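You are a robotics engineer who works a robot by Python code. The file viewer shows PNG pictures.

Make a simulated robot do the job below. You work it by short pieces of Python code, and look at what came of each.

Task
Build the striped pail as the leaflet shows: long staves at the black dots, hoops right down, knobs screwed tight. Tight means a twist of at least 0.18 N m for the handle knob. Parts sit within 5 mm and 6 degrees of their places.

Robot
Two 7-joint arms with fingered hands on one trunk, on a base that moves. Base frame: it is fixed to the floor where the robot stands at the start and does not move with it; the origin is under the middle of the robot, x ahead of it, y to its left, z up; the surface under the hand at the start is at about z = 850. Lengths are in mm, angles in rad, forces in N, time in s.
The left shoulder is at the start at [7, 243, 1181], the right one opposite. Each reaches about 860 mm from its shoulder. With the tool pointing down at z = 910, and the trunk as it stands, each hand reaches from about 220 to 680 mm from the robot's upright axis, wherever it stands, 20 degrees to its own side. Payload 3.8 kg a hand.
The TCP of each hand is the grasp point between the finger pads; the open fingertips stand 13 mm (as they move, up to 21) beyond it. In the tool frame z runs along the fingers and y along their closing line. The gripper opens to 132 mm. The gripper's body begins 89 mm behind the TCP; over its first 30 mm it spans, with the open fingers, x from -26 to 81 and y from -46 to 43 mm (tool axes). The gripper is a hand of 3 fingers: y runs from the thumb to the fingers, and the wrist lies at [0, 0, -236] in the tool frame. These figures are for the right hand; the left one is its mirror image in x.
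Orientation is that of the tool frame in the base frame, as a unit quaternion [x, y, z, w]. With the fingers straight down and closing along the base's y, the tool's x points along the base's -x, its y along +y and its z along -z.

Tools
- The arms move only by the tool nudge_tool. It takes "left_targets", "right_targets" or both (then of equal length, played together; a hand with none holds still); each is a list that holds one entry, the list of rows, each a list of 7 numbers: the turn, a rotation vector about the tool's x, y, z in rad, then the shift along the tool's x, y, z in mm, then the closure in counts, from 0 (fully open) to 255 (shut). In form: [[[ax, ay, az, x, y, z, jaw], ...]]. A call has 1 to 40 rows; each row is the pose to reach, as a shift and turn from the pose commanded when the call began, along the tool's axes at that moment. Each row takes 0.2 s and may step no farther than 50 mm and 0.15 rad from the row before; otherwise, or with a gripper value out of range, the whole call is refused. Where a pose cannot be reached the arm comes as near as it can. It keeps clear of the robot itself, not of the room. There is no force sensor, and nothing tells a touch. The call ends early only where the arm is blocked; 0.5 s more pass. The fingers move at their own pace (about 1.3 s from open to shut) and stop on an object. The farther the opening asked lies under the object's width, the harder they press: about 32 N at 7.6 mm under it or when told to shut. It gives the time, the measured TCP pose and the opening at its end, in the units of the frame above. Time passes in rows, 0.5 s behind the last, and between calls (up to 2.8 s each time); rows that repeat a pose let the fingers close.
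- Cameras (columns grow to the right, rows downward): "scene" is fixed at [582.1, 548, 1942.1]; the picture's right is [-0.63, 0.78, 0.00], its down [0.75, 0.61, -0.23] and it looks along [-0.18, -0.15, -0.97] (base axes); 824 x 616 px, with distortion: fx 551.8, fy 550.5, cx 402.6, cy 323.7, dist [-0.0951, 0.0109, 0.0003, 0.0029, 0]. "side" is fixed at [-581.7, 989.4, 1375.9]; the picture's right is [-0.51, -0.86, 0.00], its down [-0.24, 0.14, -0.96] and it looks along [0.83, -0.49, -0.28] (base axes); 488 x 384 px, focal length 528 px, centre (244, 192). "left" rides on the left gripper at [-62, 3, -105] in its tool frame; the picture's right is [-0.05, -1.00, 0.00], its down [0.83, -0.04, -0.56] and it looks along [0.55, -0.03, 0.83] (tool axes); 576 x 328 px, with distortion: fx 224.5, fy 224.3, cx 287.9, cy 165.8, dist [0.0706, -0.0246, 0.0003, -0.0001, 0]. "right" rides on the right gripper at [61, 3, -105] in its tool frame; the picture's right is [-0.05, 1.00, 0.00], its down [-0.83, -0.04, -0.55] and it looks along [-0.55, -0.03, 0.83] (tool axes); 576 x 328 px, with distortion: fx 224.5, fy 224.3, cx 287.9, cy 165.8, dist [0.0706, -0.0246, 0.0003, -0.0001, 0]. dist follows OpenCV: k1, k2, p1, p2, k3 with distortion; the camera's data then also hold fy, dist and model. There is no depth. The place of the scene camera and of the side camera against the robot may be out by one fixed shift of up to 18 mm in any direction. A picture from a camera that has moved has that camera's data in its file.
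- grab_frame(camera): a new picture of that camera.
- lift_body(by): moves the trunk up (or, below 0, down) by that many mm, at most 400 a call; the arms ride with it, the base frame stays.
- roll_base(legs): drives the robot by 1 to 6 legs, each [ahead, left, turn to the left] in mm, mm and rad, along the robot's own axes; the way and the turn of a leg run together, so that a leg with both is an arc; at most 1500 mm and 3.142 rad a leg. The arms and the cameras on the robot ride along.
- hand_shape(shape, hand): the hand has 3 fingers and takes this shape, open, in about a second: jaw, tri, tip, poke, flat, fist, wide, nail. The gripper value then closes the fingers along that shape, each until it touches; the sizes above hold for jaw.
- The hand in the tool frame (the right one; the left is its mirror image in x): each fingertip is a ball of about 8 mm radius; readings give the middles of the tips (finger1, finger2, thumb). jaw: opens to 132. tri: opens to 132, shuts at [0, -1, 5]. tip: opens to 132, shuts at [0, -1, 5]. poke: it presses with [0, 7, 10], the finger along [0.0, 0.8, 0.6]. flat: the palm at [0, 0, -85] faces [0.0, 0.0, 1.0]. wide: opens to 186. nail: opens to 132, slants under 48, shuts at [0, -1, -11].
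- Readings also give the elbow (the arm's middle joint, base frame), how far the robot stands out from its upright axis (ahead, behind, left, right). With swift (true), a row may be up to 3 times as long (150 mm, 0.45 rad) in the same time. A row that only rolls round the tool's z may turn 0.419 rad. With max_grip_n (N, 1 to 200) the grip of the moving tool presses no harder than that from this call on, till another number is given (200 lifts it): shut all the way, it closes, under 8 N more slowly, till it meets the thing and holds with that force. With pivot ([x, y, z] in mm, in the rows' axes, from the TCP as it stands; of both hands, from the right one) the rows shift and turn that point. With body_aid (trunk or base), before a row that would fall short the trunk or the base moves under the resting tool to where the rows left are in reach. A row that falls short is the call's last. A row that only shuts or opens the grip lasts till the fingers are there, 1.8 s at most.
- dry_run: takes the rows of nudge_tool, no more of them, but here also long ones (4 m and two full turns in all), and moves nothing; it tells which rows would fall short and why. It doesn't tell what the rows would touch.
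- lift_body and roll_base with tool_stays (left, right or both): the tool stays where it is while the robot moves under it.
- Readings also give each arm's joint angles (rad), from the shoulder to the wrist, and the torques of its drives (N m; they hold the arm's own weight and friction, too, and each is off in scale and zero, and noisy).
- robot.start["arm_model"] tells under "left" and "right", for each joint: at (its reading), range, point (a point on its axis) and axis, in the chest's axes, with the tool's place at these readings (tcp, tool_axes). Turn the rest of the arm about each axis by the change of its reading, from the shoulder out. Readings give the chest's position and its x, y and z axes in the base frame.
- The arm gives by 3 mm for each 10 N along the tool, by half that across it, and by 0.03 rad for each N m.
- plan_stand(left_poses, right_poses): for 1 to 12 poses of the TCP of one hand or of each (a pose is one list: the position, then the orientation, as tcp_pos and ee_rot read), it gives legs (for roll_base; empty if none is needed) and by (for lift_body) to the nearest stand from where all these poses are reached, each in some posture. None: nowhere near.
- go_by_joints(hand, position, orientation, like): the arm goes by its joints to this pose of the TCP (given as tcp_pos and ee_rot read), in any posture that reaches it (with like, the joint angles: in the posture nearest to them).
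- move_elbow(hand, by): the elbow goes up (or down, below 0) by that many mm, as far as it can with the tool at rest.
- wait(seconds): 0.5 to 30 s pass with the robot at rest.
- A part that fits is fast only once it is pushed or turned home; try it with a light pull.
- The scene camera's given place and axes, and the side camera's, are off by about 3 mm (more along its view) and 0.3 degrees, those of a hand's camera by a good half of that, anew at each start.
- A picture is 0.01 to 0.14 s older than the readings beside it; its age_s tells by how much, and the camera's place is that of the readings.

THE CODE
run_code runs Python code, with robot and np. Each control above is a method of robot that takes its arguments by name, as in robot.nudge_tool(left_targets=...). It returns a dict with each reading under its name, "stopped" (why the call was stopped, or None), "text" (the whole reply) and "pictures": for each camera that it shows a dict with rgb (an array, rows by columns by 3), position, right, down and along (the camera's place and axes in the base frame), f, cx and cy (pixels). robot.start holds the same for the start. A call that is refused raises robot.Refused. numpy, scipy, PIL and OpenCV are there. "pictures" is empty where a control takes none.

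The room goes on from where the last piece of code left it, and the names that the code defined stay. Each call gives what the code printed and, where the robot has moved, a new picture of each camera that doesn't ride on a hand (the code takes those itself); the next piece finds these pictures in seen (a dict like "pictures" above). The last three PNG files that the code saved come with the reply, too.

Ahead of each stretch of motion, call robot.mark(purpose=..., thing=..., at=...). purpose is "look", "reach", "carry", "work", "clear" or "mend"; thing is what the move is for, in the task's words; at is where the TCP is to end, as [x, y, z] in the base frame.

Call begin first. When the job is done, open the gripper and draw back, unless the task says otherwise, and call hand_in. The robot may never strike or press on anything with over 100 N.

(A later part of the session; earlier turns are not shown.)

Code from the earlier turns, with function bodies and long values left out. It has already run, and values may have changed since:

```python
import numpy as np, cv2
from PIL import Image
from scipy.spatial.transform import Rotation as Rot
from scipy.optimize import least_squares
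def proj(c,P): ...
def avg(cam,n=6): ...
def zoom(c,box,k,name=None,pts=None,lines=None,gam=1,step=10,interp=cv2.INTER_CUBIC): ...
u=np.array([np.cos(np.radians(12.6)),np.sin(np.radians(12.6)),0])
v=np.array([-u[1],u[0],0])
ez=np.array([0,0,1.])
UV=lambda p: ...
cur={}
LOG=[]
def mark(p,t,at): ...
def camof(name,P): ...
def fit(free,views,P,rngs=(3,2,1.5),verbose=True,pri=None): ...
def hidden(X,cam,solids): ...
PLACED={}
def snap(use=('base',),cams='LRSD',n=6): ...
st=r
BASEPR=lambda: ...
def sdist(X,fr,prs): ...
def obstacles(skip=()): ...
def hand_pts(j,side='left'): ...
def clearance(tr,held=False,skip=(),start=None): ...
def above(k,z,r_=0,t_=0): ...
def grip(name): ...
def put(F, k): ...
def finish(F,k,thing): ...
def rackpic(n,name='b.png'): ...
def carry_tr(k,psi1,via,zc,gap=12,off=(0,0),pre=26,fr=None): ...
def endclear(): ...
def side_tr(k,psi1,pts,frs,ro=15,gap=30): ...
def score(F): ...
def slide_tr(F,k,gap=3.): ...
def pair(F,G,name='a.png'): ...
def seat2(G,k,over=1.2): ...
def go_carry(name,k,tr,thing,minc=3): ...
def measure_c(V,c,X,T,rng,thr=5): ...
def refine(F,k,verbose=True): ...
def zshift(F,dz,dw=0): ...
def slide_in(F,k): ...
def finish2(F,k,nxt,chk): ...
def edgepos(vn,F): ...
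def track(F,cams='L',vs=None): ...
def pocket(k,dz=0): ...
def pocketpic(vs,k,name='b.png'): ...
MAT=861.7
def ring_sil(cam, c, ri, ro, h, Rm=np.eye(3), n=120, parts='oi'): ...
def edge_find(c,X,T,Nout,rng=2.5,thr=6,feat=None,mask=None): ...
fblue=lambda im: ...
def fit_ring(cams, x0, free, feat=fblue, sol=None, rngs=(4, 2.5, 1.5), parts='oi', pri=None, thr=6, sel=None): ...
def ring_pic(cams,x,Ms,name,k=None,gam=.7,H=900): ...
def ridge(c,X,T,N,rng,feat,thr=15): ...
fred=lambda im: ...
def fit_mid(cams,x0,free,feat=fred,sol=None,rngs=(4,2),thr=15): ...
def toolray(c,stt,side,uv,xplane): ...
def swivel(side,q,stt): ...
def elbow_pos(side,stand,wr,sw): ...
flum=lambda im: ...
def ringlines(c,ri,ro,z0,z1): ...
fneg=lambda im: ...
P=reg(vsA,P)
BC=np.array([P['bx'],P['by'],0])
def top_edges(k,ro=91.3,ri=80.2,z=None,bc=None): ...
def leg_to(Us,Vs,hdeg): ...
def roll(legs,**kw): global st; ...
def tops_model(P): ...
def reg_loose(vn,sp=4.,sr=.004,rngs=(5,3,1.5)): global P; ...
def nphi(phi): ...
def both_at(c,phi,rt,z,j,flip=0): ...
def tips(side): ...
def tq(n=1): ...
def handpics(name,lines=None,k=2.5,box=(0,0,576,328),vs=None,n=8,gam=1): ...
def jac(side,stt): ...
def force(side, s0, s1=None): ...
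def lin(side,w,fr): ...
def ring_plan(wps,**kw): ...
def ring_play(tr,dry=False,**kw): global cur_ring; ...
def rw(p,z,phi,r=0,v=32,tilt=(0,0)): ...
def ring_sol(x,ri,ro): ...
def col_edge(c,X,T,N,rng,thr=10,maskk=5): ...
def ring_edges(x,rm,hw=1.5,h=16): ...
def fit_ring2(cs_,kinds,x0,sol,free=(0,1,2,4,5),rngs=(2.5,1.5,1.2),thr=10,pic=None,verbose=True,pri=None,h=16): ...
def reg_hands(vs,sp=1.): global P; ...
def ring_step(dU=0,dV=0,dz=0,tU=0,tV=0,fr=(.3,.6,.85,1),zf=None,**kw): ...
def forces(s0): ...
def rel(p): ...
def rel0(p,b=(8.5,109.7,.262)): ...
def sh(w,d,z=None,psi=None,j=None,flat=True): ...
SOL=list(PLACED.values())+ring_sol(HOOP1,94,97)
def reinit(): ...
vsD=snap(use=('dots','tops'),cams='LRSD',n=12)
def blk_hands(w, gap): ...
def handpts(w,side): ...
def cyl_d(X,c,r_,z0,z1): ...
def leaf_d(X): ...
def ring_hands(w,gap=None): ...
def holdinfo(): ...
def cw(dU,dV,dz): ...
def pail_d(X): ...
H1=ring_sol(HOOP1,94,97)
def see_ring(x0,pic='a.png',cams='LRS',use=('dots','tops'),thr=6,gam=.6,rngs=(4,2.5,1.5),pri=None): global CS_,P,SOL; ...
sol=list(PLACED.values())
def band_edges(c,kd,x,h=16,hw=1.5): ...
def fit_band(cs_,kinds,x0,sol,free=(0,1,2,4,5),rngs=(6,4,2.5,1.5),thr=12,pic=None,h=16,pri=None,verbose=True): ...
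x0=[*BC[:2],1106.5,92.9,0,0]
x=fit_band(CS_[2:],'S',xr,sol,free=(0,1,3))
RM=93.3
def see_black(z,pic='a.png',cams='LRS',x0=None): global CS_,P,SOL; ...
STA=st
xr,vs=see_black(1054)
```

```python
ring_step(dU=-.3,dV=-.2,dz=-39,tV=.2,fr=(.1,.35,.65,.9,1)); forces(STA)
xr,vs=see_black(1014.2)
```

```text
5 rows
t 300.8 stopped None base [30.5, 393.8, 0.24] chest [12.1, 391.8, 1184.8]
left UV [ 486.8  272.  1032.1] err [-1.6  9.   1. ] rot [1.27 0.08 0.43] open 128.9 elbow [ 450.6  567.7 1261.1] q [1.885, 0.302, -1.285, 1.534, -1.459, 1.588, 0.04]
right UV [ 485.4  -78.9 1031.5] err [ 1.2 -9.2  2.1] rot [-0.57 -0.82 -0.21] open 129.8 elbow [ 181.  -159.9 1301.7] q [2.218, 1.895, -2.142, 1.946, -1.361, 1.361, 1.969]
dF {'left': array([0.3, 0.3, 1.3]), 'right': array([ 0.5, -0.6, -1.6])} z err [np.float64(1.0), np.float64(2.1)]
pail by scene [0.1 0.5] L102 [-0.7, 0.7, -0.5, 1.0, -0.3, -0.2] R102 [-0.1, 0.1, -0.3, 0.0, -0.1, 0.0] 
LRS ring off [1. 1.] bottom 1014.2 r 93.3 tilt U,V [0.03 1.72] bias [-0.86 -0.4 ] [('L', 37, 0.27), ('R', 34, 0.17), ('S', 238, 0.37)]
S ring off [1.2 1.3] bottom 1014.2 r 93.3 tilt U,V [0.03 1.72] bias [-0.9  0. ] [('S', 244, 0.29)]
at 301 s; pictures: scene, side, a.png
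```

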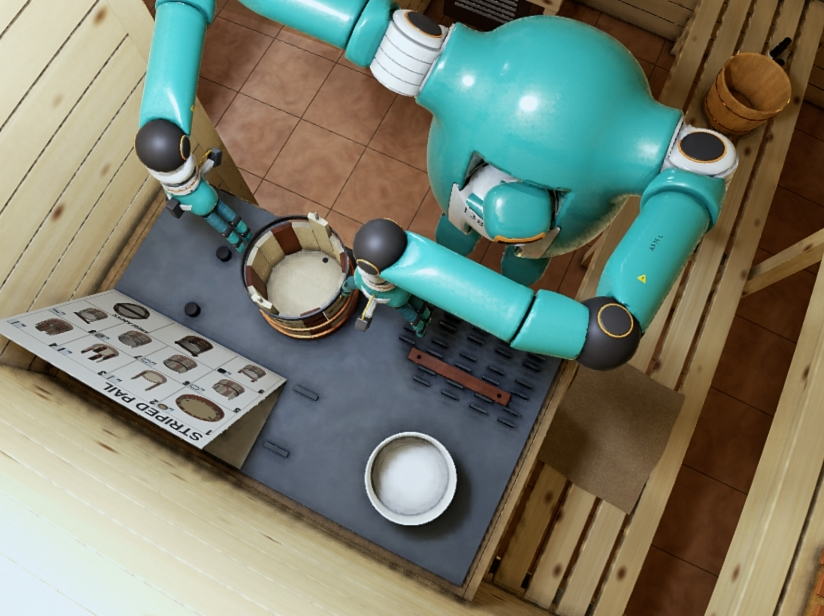

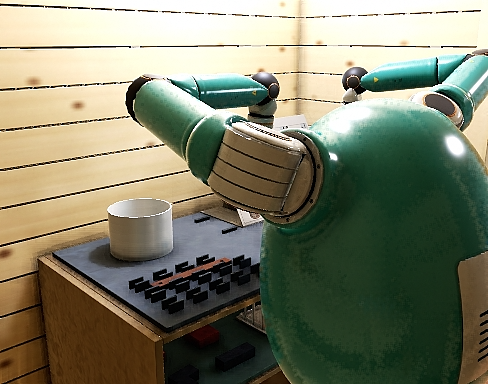

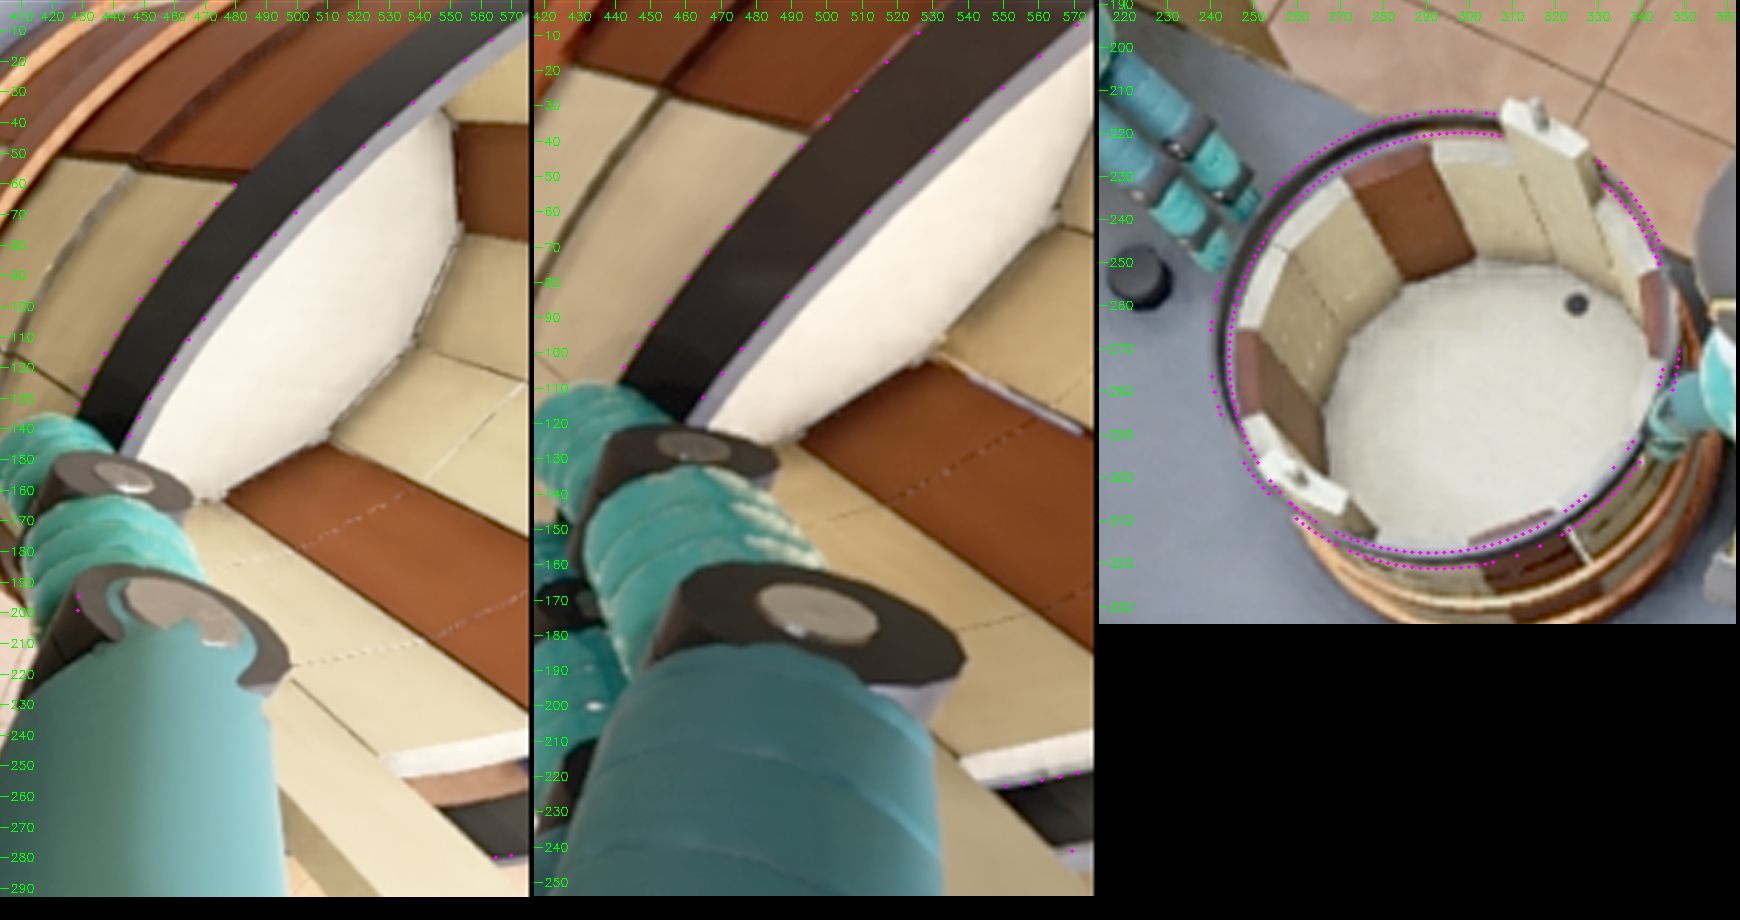

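```python
print(st['left_fingertips'],st['right_fingertips'],UV(tips('left')[2]),UV(tips('right')[:2].mean(0)))
for t_,c_,r_ in LOG[-4:]:
    T_=[np.array(r_[s+'_tcp_pos'])+Rot.from_quat(r_[s+'_ee_rot']).apply(np.array(r_[s+'_fingertips'])) for s in('left','right')]; print(UV((T_[0][2]+T_[1][:2].mean(0))/2-BC))
cS=dict(CS_[2]); cS['rgb']=avg('scene',16)['rgb']
def outer_fit(c,z,sol):
    x=np.array([*BC[:2],z,RM-1.5,RM+1.5,16,0,0,-.2])
    x,M=fit_ring([dict(c,rgb=(255*(c['rgb']/255.)**.6).astype(np.uint8))],x,[0,1],feat=flum,sol=sol,rngs=(1.5,1),parts='o',thr=10); print('outer only',UV(x[:3]-BC)); return x
outer_fit(camof('S101',P),1053.2,sol); outer_fit(camof('S100',P),1065,sol); outer_fit(cS,1014.2,sol)
zoom(cS,(235,205,360,330),11,'a.png',gam=.7)
```

```text
[[-12.3, 73.4, 5.7], [12.2, 72.2, 5.2], [0.0, -72.6, 4.2]] [[11.2, 74.2, 3.5], [-11.9, 74.0, 6.2], [-0.1, -74.7, 3.9]] [ 487.6  199.5 1026.2] [ 486.4   -4.8 1025.9]
[  -0.     1.2 1100.7]
[  -1.2    1.7 1075.4]
[   0.3    2.4 1064.5]
[  -0.2    0.8 1026. ]
[ 455.1   200.69 1053.2    91.8    94.8    16.      0.      0.     -0.2 ] UV [ 487.9   96.6 1053.2] [(75, [0.07, 0.03, None, None], 0.11)]
outer only [   0.7    0.1 1053.2]
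[ 454.32  200.73 1065.     91.8    94.8    16.      0.      0.     -0.2 ] UV [ 487.2   96.8 1065. ] [(69, [0.01, -0.02, None, None], 0.11)]
outer only [  -0.1    0.3 1065. ]
[ 455.01  200.74 1014.2    91.8    94.8    16.      0.      0.     -0.2 ] UV [ 487.8   96.6 1014.2] [(58, [0.05, -0.18, None, None], 0.17)]
outer only [   0.6    0.2 1014.2]
at 301 s; pictures: a.png
```

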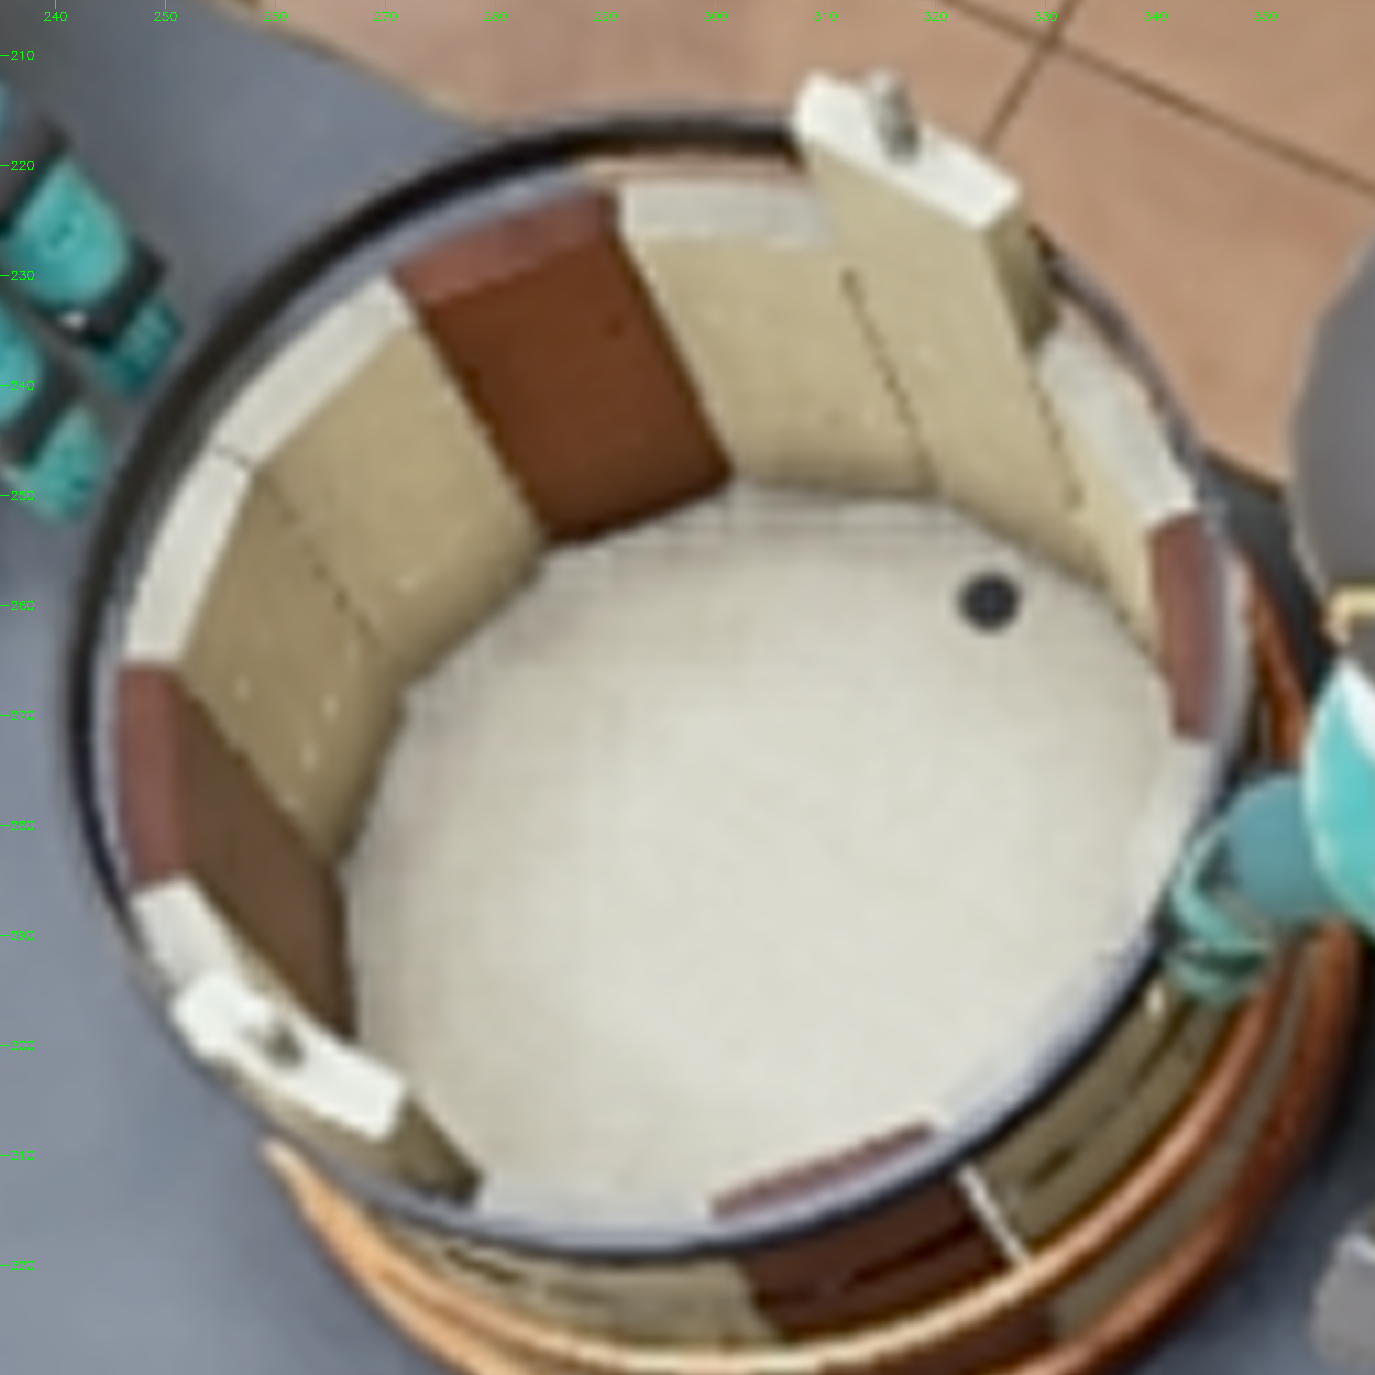

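```python
STA=st
ring_step(dU=-.6,dV=.15,dz=-10.5,fr=(.8,1,1,1),zf=(.2,.5,.8,1)); forces(STA)
xr,vs=see_black(1004); outer_fit(camof(vs[2],P),xr[2]-16,sol)
```

```text
4 rows
t 302.3 stopped None base [30.5, 393.8, 0.24] chest [12.0, 391.9, 1184.8]
left UV [ 483.6  272.  1018.2] err [-4.1  8.2 -2.4] rot [ 1.5  -0.01  0.55] open 130.2 elbow [ 450.3  563.5 1256.8] q [1.869, 0.297, -1.3, 1.543, -1.477, 1.573, 0.047]
right UV [ 484.   -78.2 1022.8] err [ 0.3 -8.8  3.9] rot [-0.6  -0.36 -0.67] open 130.3 elbow [ 185.6 -160.2 1301.9] q [2.197, 1.888, -2.152, 1.948, -1.365, 1.337, 1.976]
dF {'left': array([-0.6, -1.1,  0.7]), 'right': array([-0.5,  0.5,  1.2])} z err [np.float64(-2.4), np.float64(3.9)]
pail by scene [-0.   0.3] L103 [0.0, 0.0, -0.1, 0.0, -0.0, -0.0] R103 [-0.2, 0.1, -0.5, -0.2, 0.2, 0.1] 
LRS ring off [-0.4 -0.1] bottom 1004.0 r 93.3 tilt U,V [-1.24 -1.8 ] bias [-0.19 -0.51] [('L', 36, 0.09), ('R', 24, 0.07), ('S', 162, 0.16)]
S ring off [-0.6 -0.2] bottom 1004.0 r 93.3 tilt U,V [-1.24 -1.8 ] bias [-0.18  0.  ] [('S', 164, 0.15)]
[ 454.58  199.78 1004.02   91.8    94.8    16.      0.      0.     -0.2 ] UV [ 487.2   95.8 1004. ] [(69, [0.08, 0.12, None, None], 0.22)]
outer only [  -0.    -0.7 1004. ]
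at 302 s; pictures: scene, side, a.png
```

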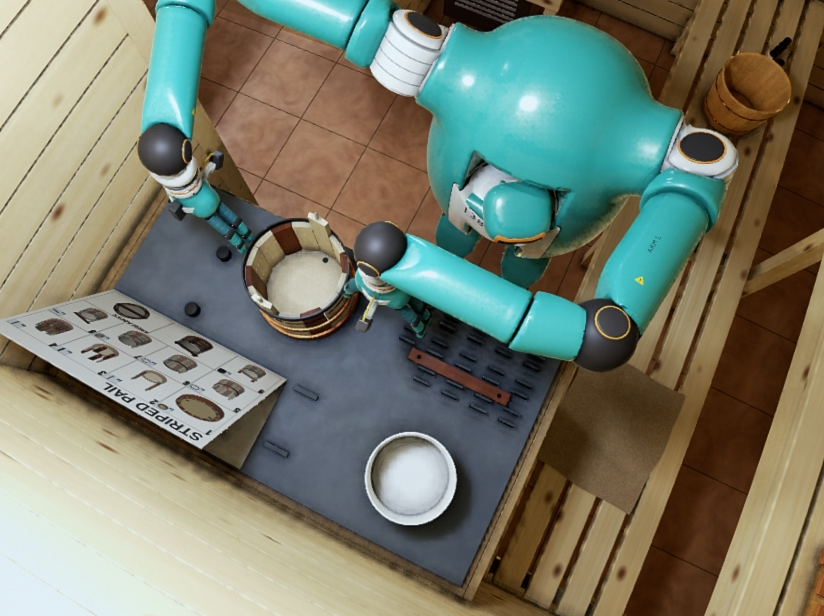

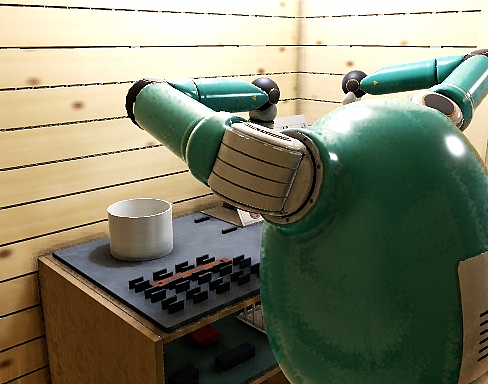

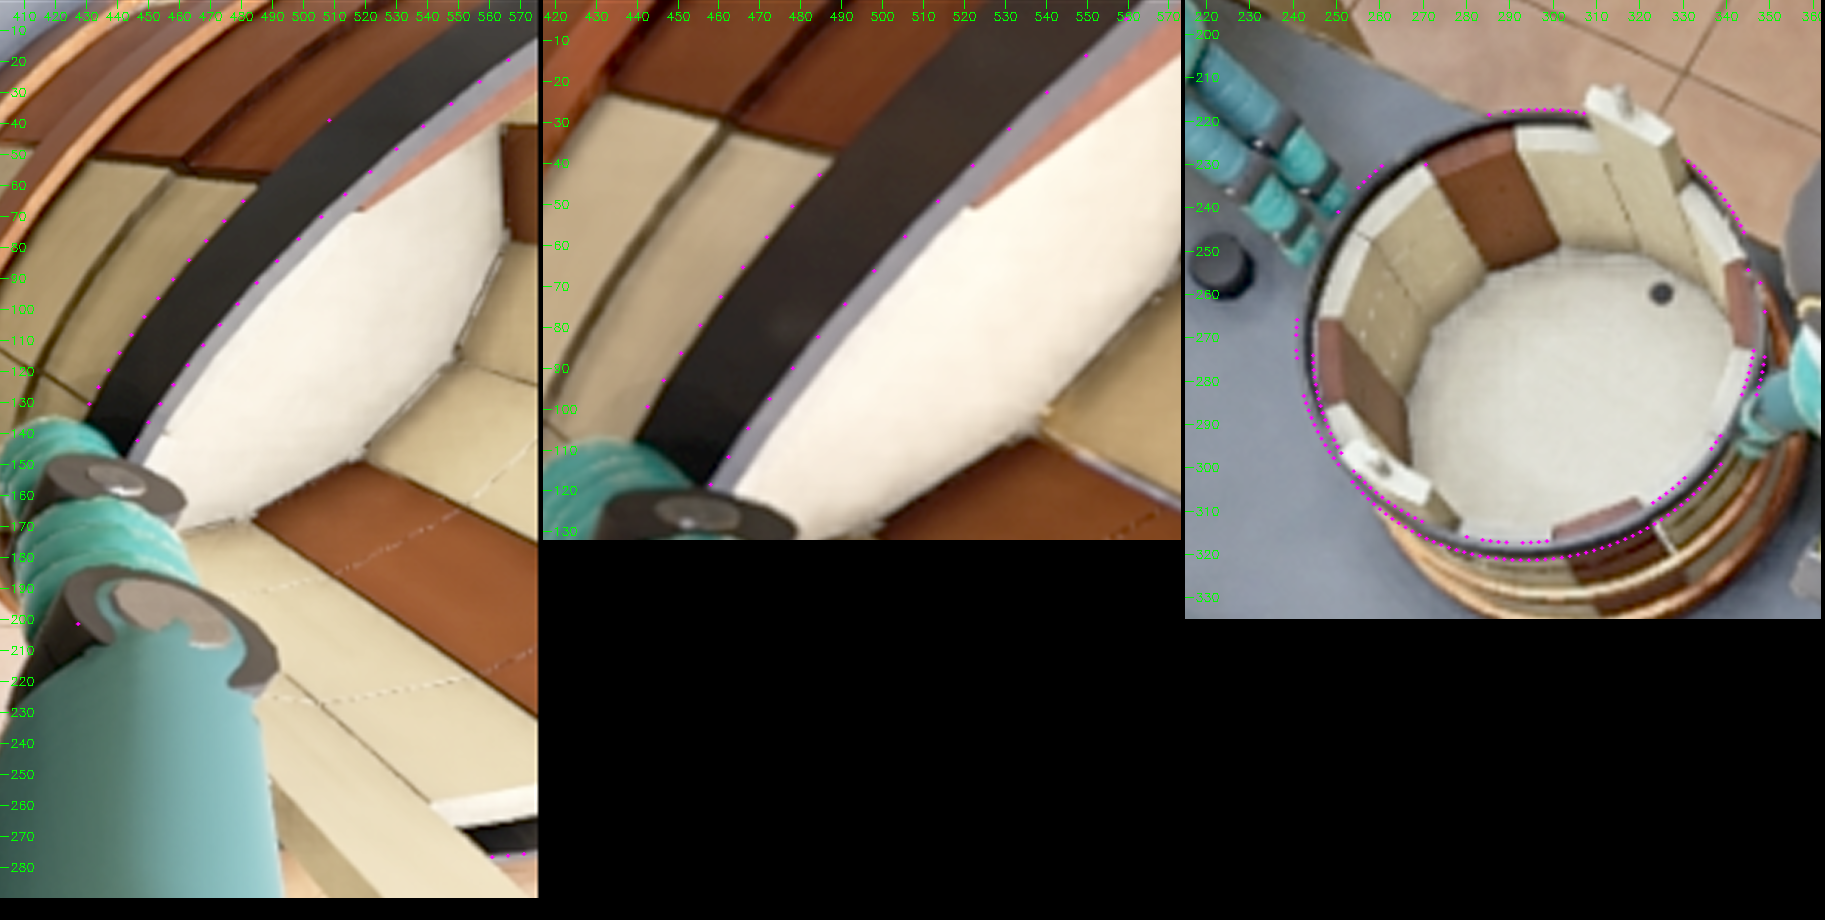

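```python
mark('work','black hoop',np.r_[cur['right'][:2],993])
ring_step(dz=-10,tU=.5,tV=.6,fr=(.3,.7,1)); forces(STA)
xr,vs=see_black(994,pic=None); Fz=[force(s,STA)[2] for s in('left','right')]
if xr[2]-16<996.5 and min(Fz)>-4:
    ring_step(dz=-19.5,fr=(.2,.48,.72,.88,1)); forces(STA)
    xr,vs=see_black(979.5); outer_fit(camof(vs[2],P),xr[2]-16,sol)
    Image.fromarray(np.hstack([zoom(c,(380,0,576,200),4.5) for c in CS_[:2]])).save('b.png')
```

```text
3 rows
t 303.4 stopped None base [30.5, 393.8, 0.24] chest [12.1, 391.9, 1184.8]
left UV [ 486.4  272.4 1011.6] err [-1.4  9.4 -0.4] rot [ 1.3  -0.    0.56] open 130.0 elbow [ 451.1  563.3 1250.5] q [1.857, 0.29, -1.311, 1.532, -1.478, 1.569, 0.04]
right UV [ 484.6  -79.  1008.9] err [ 1.  -9.5  1.4] rot [-0.94 -0.36 -0.21] open 130.0 elbow [ 188.1 -161.7 1299.5] q [2.169, 1.876, -2.164, 1.944, -1.363, 1.304, 1.963]
dF {'left': array([-1. , -0.4,  0.7]), 'right': array([ 0.1, -0. , -0.8])} z err [np.float64(-0.4), np.float64(1.4)]
pail by scene [0.  0.2] L104 [-0.3, 0.4, -0.8, 0.7, -0.1, -0.2] R104 [0.0, 0.1, 0.1, 0.0, -0.0, 0.0] 
LRS ring off [-0.1  0.2] bottom 993.4 r 93.3 tilt U,V [0.21 0.63] bias [ 0.01 -0.45] [('L', 33, 0.1), ('R', 24, 0.11), ('S', 175, 0.4)]
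S ring off [-0.4 -0.3] bottom 993.4 r 93.3 tilt U,V [0.21 0.63] bias [-0.06  0.  ] [('S', 177, 0.34)]
5 rows
t 304.9 stopped None base [30.5, 393.8, 0.24] chest [11.0, 392.9, 1184.9]
left UV [485.5 273.9 995. ] err [-2.6 10.6  2.5] rot [ 0.51 -0.21  0.76] open 129.6 elbow [ 452.5  567.9 1243.3] q [1.827, 0.29, -1.328, 1.548, -1.508, 1.536, 0.051]
right UV [484.7 -77.  992.1] err [ 0.6 -7.5  4.1] rot [-0.37 -0.29 -0.19] open 131.1 elbow [ 191.7 -159.2 1299.6] q [2.124, 1.861, -2.18, 1.943, -1.367, 1.239, 1.96]
dF {'left': array([-1.2, -3.2, -5.4]), 'right': array([ 0.1,  1.7, -4.3])} z err [np.float64(2.5), np.float64(4.1)]
pail by scene [ 0.1 -0.1] L105 [-0.8, -0.3, -0.6, 0.4, 0.1, -0.3] R105 [0.1, -0.4, -0.4, -0.2, -0.6, -0.2] 
LRS ring off [0.1 0.5] bottom 978.2 r 93.3 tilt U,V [-0.16 -0.01] bias [-0.04 -0.42] [('L', 33, 0.06), ('R', 24, 0.1), ('S', 104, 0.28)]
S ring off [ 0.1 -0.2] bottom 978.2 r 93.3 tilt U,V [-0.16 -0.01] bias [0.13 0.  ] [('S', 104, 0.23)]
[454.64 200.98 978.24  91.8   94.8   16.     0.     0.    -0.2 ] UV [487.5  97.  978.2] [(57, [-0.01, -0.53, None, None], 0.16)]
outer only [  0.3   0.5 978.2]
at 305 s; pictures: scene, side, a.png, b.png
```

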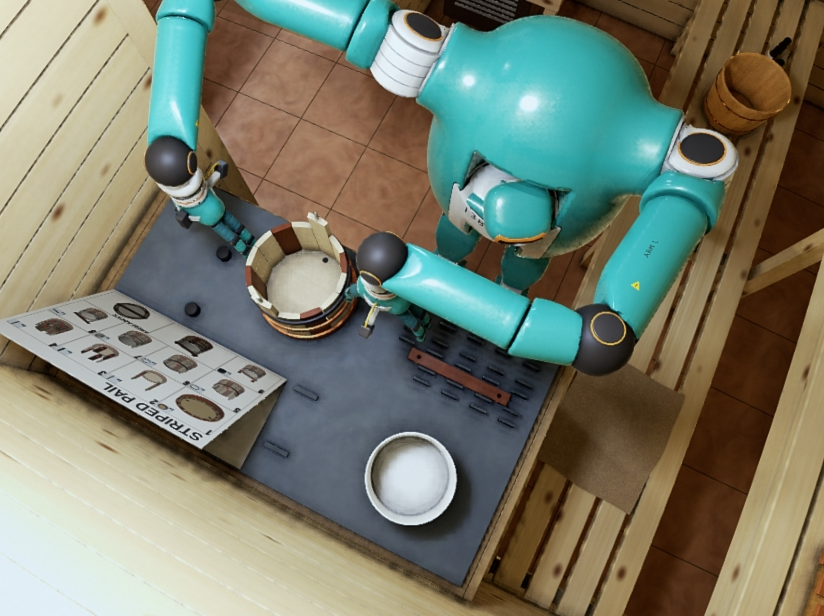

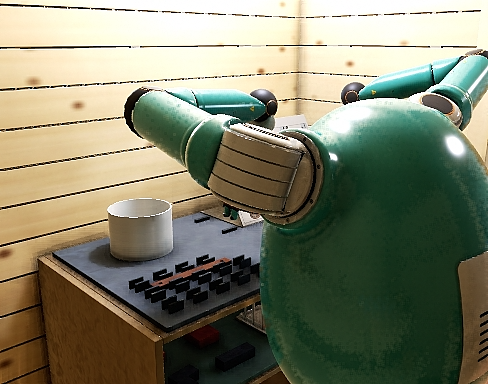

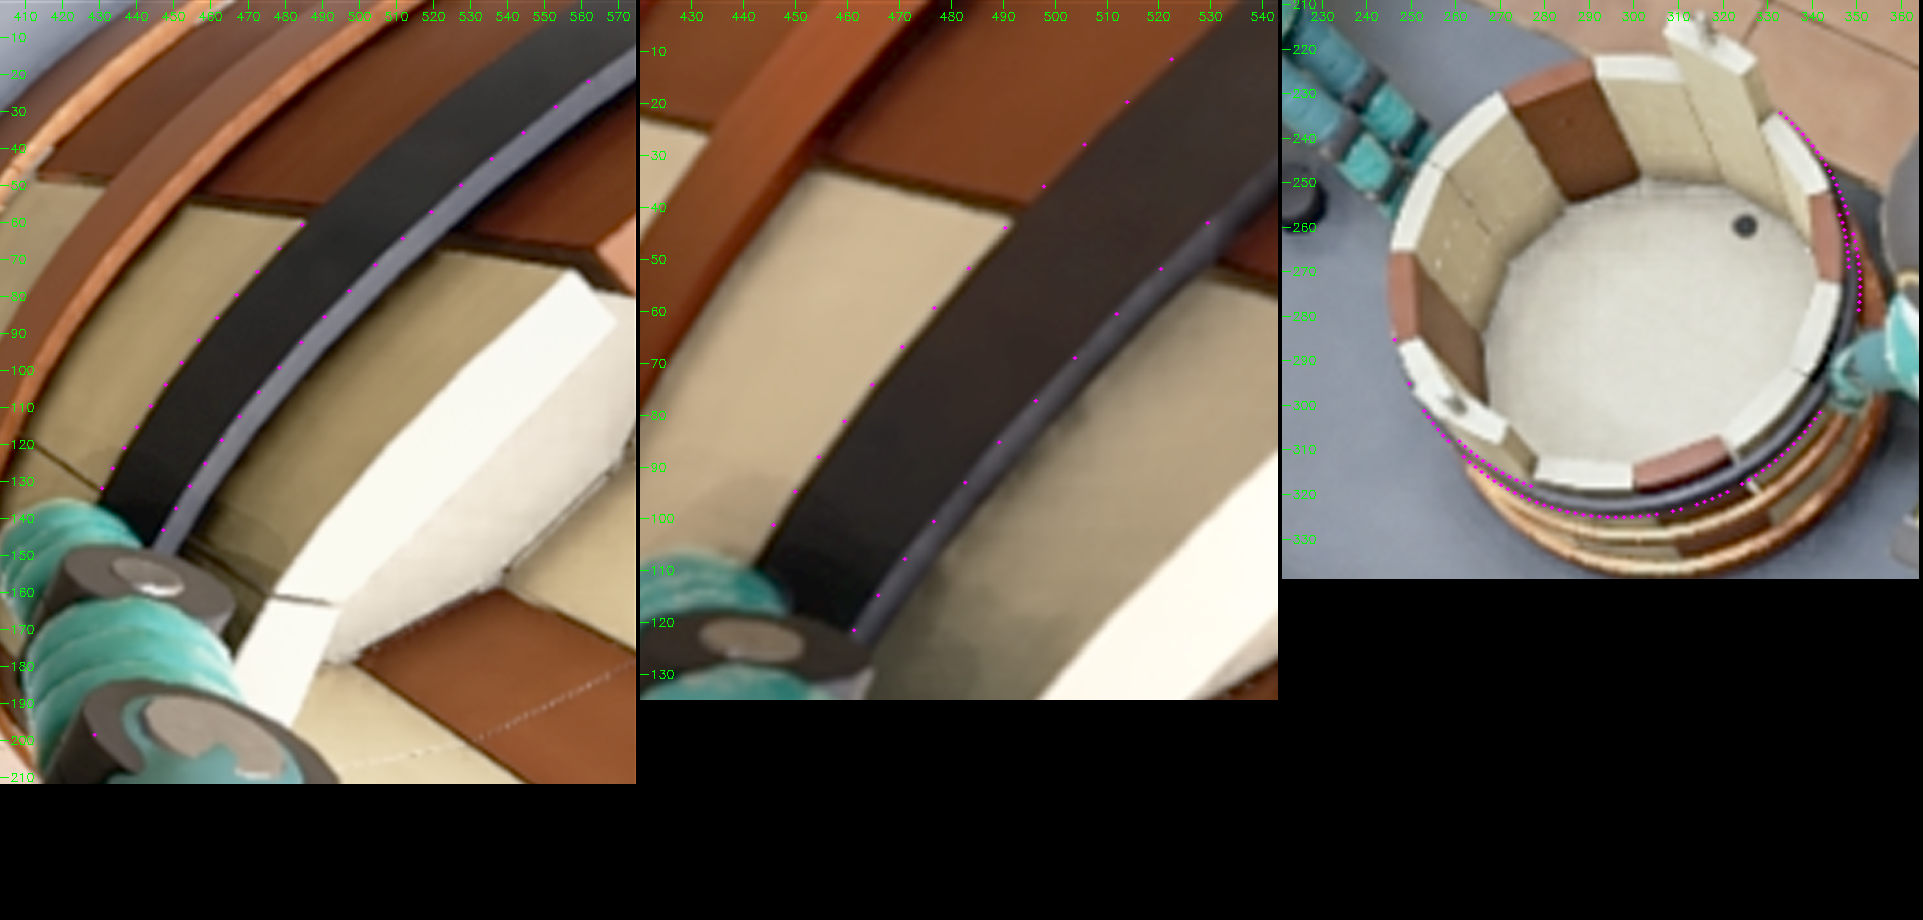

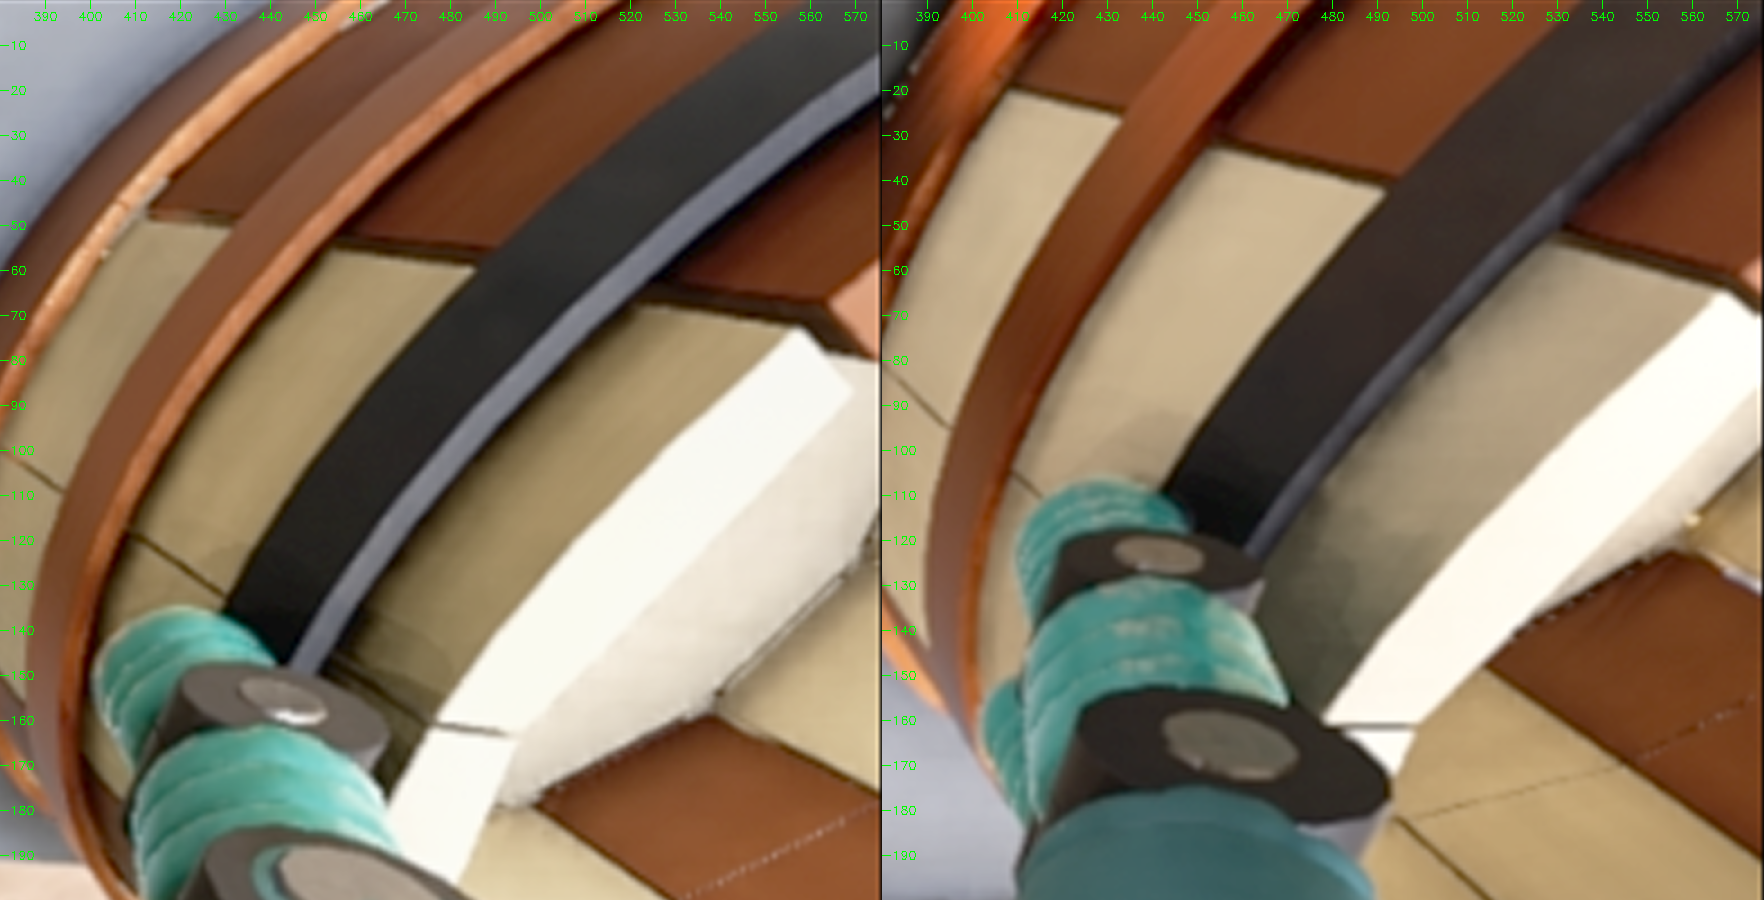

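```python
HOOP2=xr.copy(); H2=ring_sol(HOOP2,91.8,94.8)
def orthoUV(c,z,Ur,Vr,k,gam=1):
    Us=np.arange(Ur[1],Ur[0],-1/k); Vs=np.arange(Vr[1],Vr[0],-1/k); Ug,Vg=np.meshgrid(Us,Vs,indexing='ij')
    uv=proj(c,Ug[...,None]*u+Vg[...,None]*v+ez*z).astype(np.float32); im=cv2.remap((255*(c['rgb']/255.)**gam).astype(np.uint8),uv[...,0],uv[...,1],cv2.INTER_CUBIC)
    for U_ in np.arange(np.ceil(Ur[0]/10)*10,Ur[1],10):
        y=int((Ur[1]-U_)*k); cv2.line(im,(0,y),(8,y),(0,255,0),1); cv2.putText(im,'%d'%U_,(10,y+4),0,.4,(0,255,0),1)
    for V_ in np.arange(np.ceil(Vr[0]/10)*10,Vr[1],10):
        x=int((Vr[1]-V_)*k); cv2.line(im,(x,0),(x,8),(0,255,0),1); cv2.putText(im,'%d'%V_,(x-12,20),0,.4,(0,255,0),1)
    return im
HV=[camof(n_,P) for n_ in(vsD[0],'L95','L99','LF5',vs[2])]
print([UV(c['position']) for c in HV])
Image.fromarray(np.vstack([orthoUV(c,MAT+12,(490,545),(325,585),6,.75) for c in HV])).save('a.png')
Image.fromarray(np.vstack([orthoUV(c,MAT+20,(490,545),(325,585),6,.6) for c in HV])).save('b.png')
```

```text
[array([ 591.4,  568.4, 1225.5]), array([ 619.3,  403.2, 1225.7]), array([ 540. ,  273.2, 1219.7]), array([ 426.7,  618.9, 1097.3]), array([ 686.6,  407.5, 1932.3])]
at 305 s; pictures: a.png, b.png
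```

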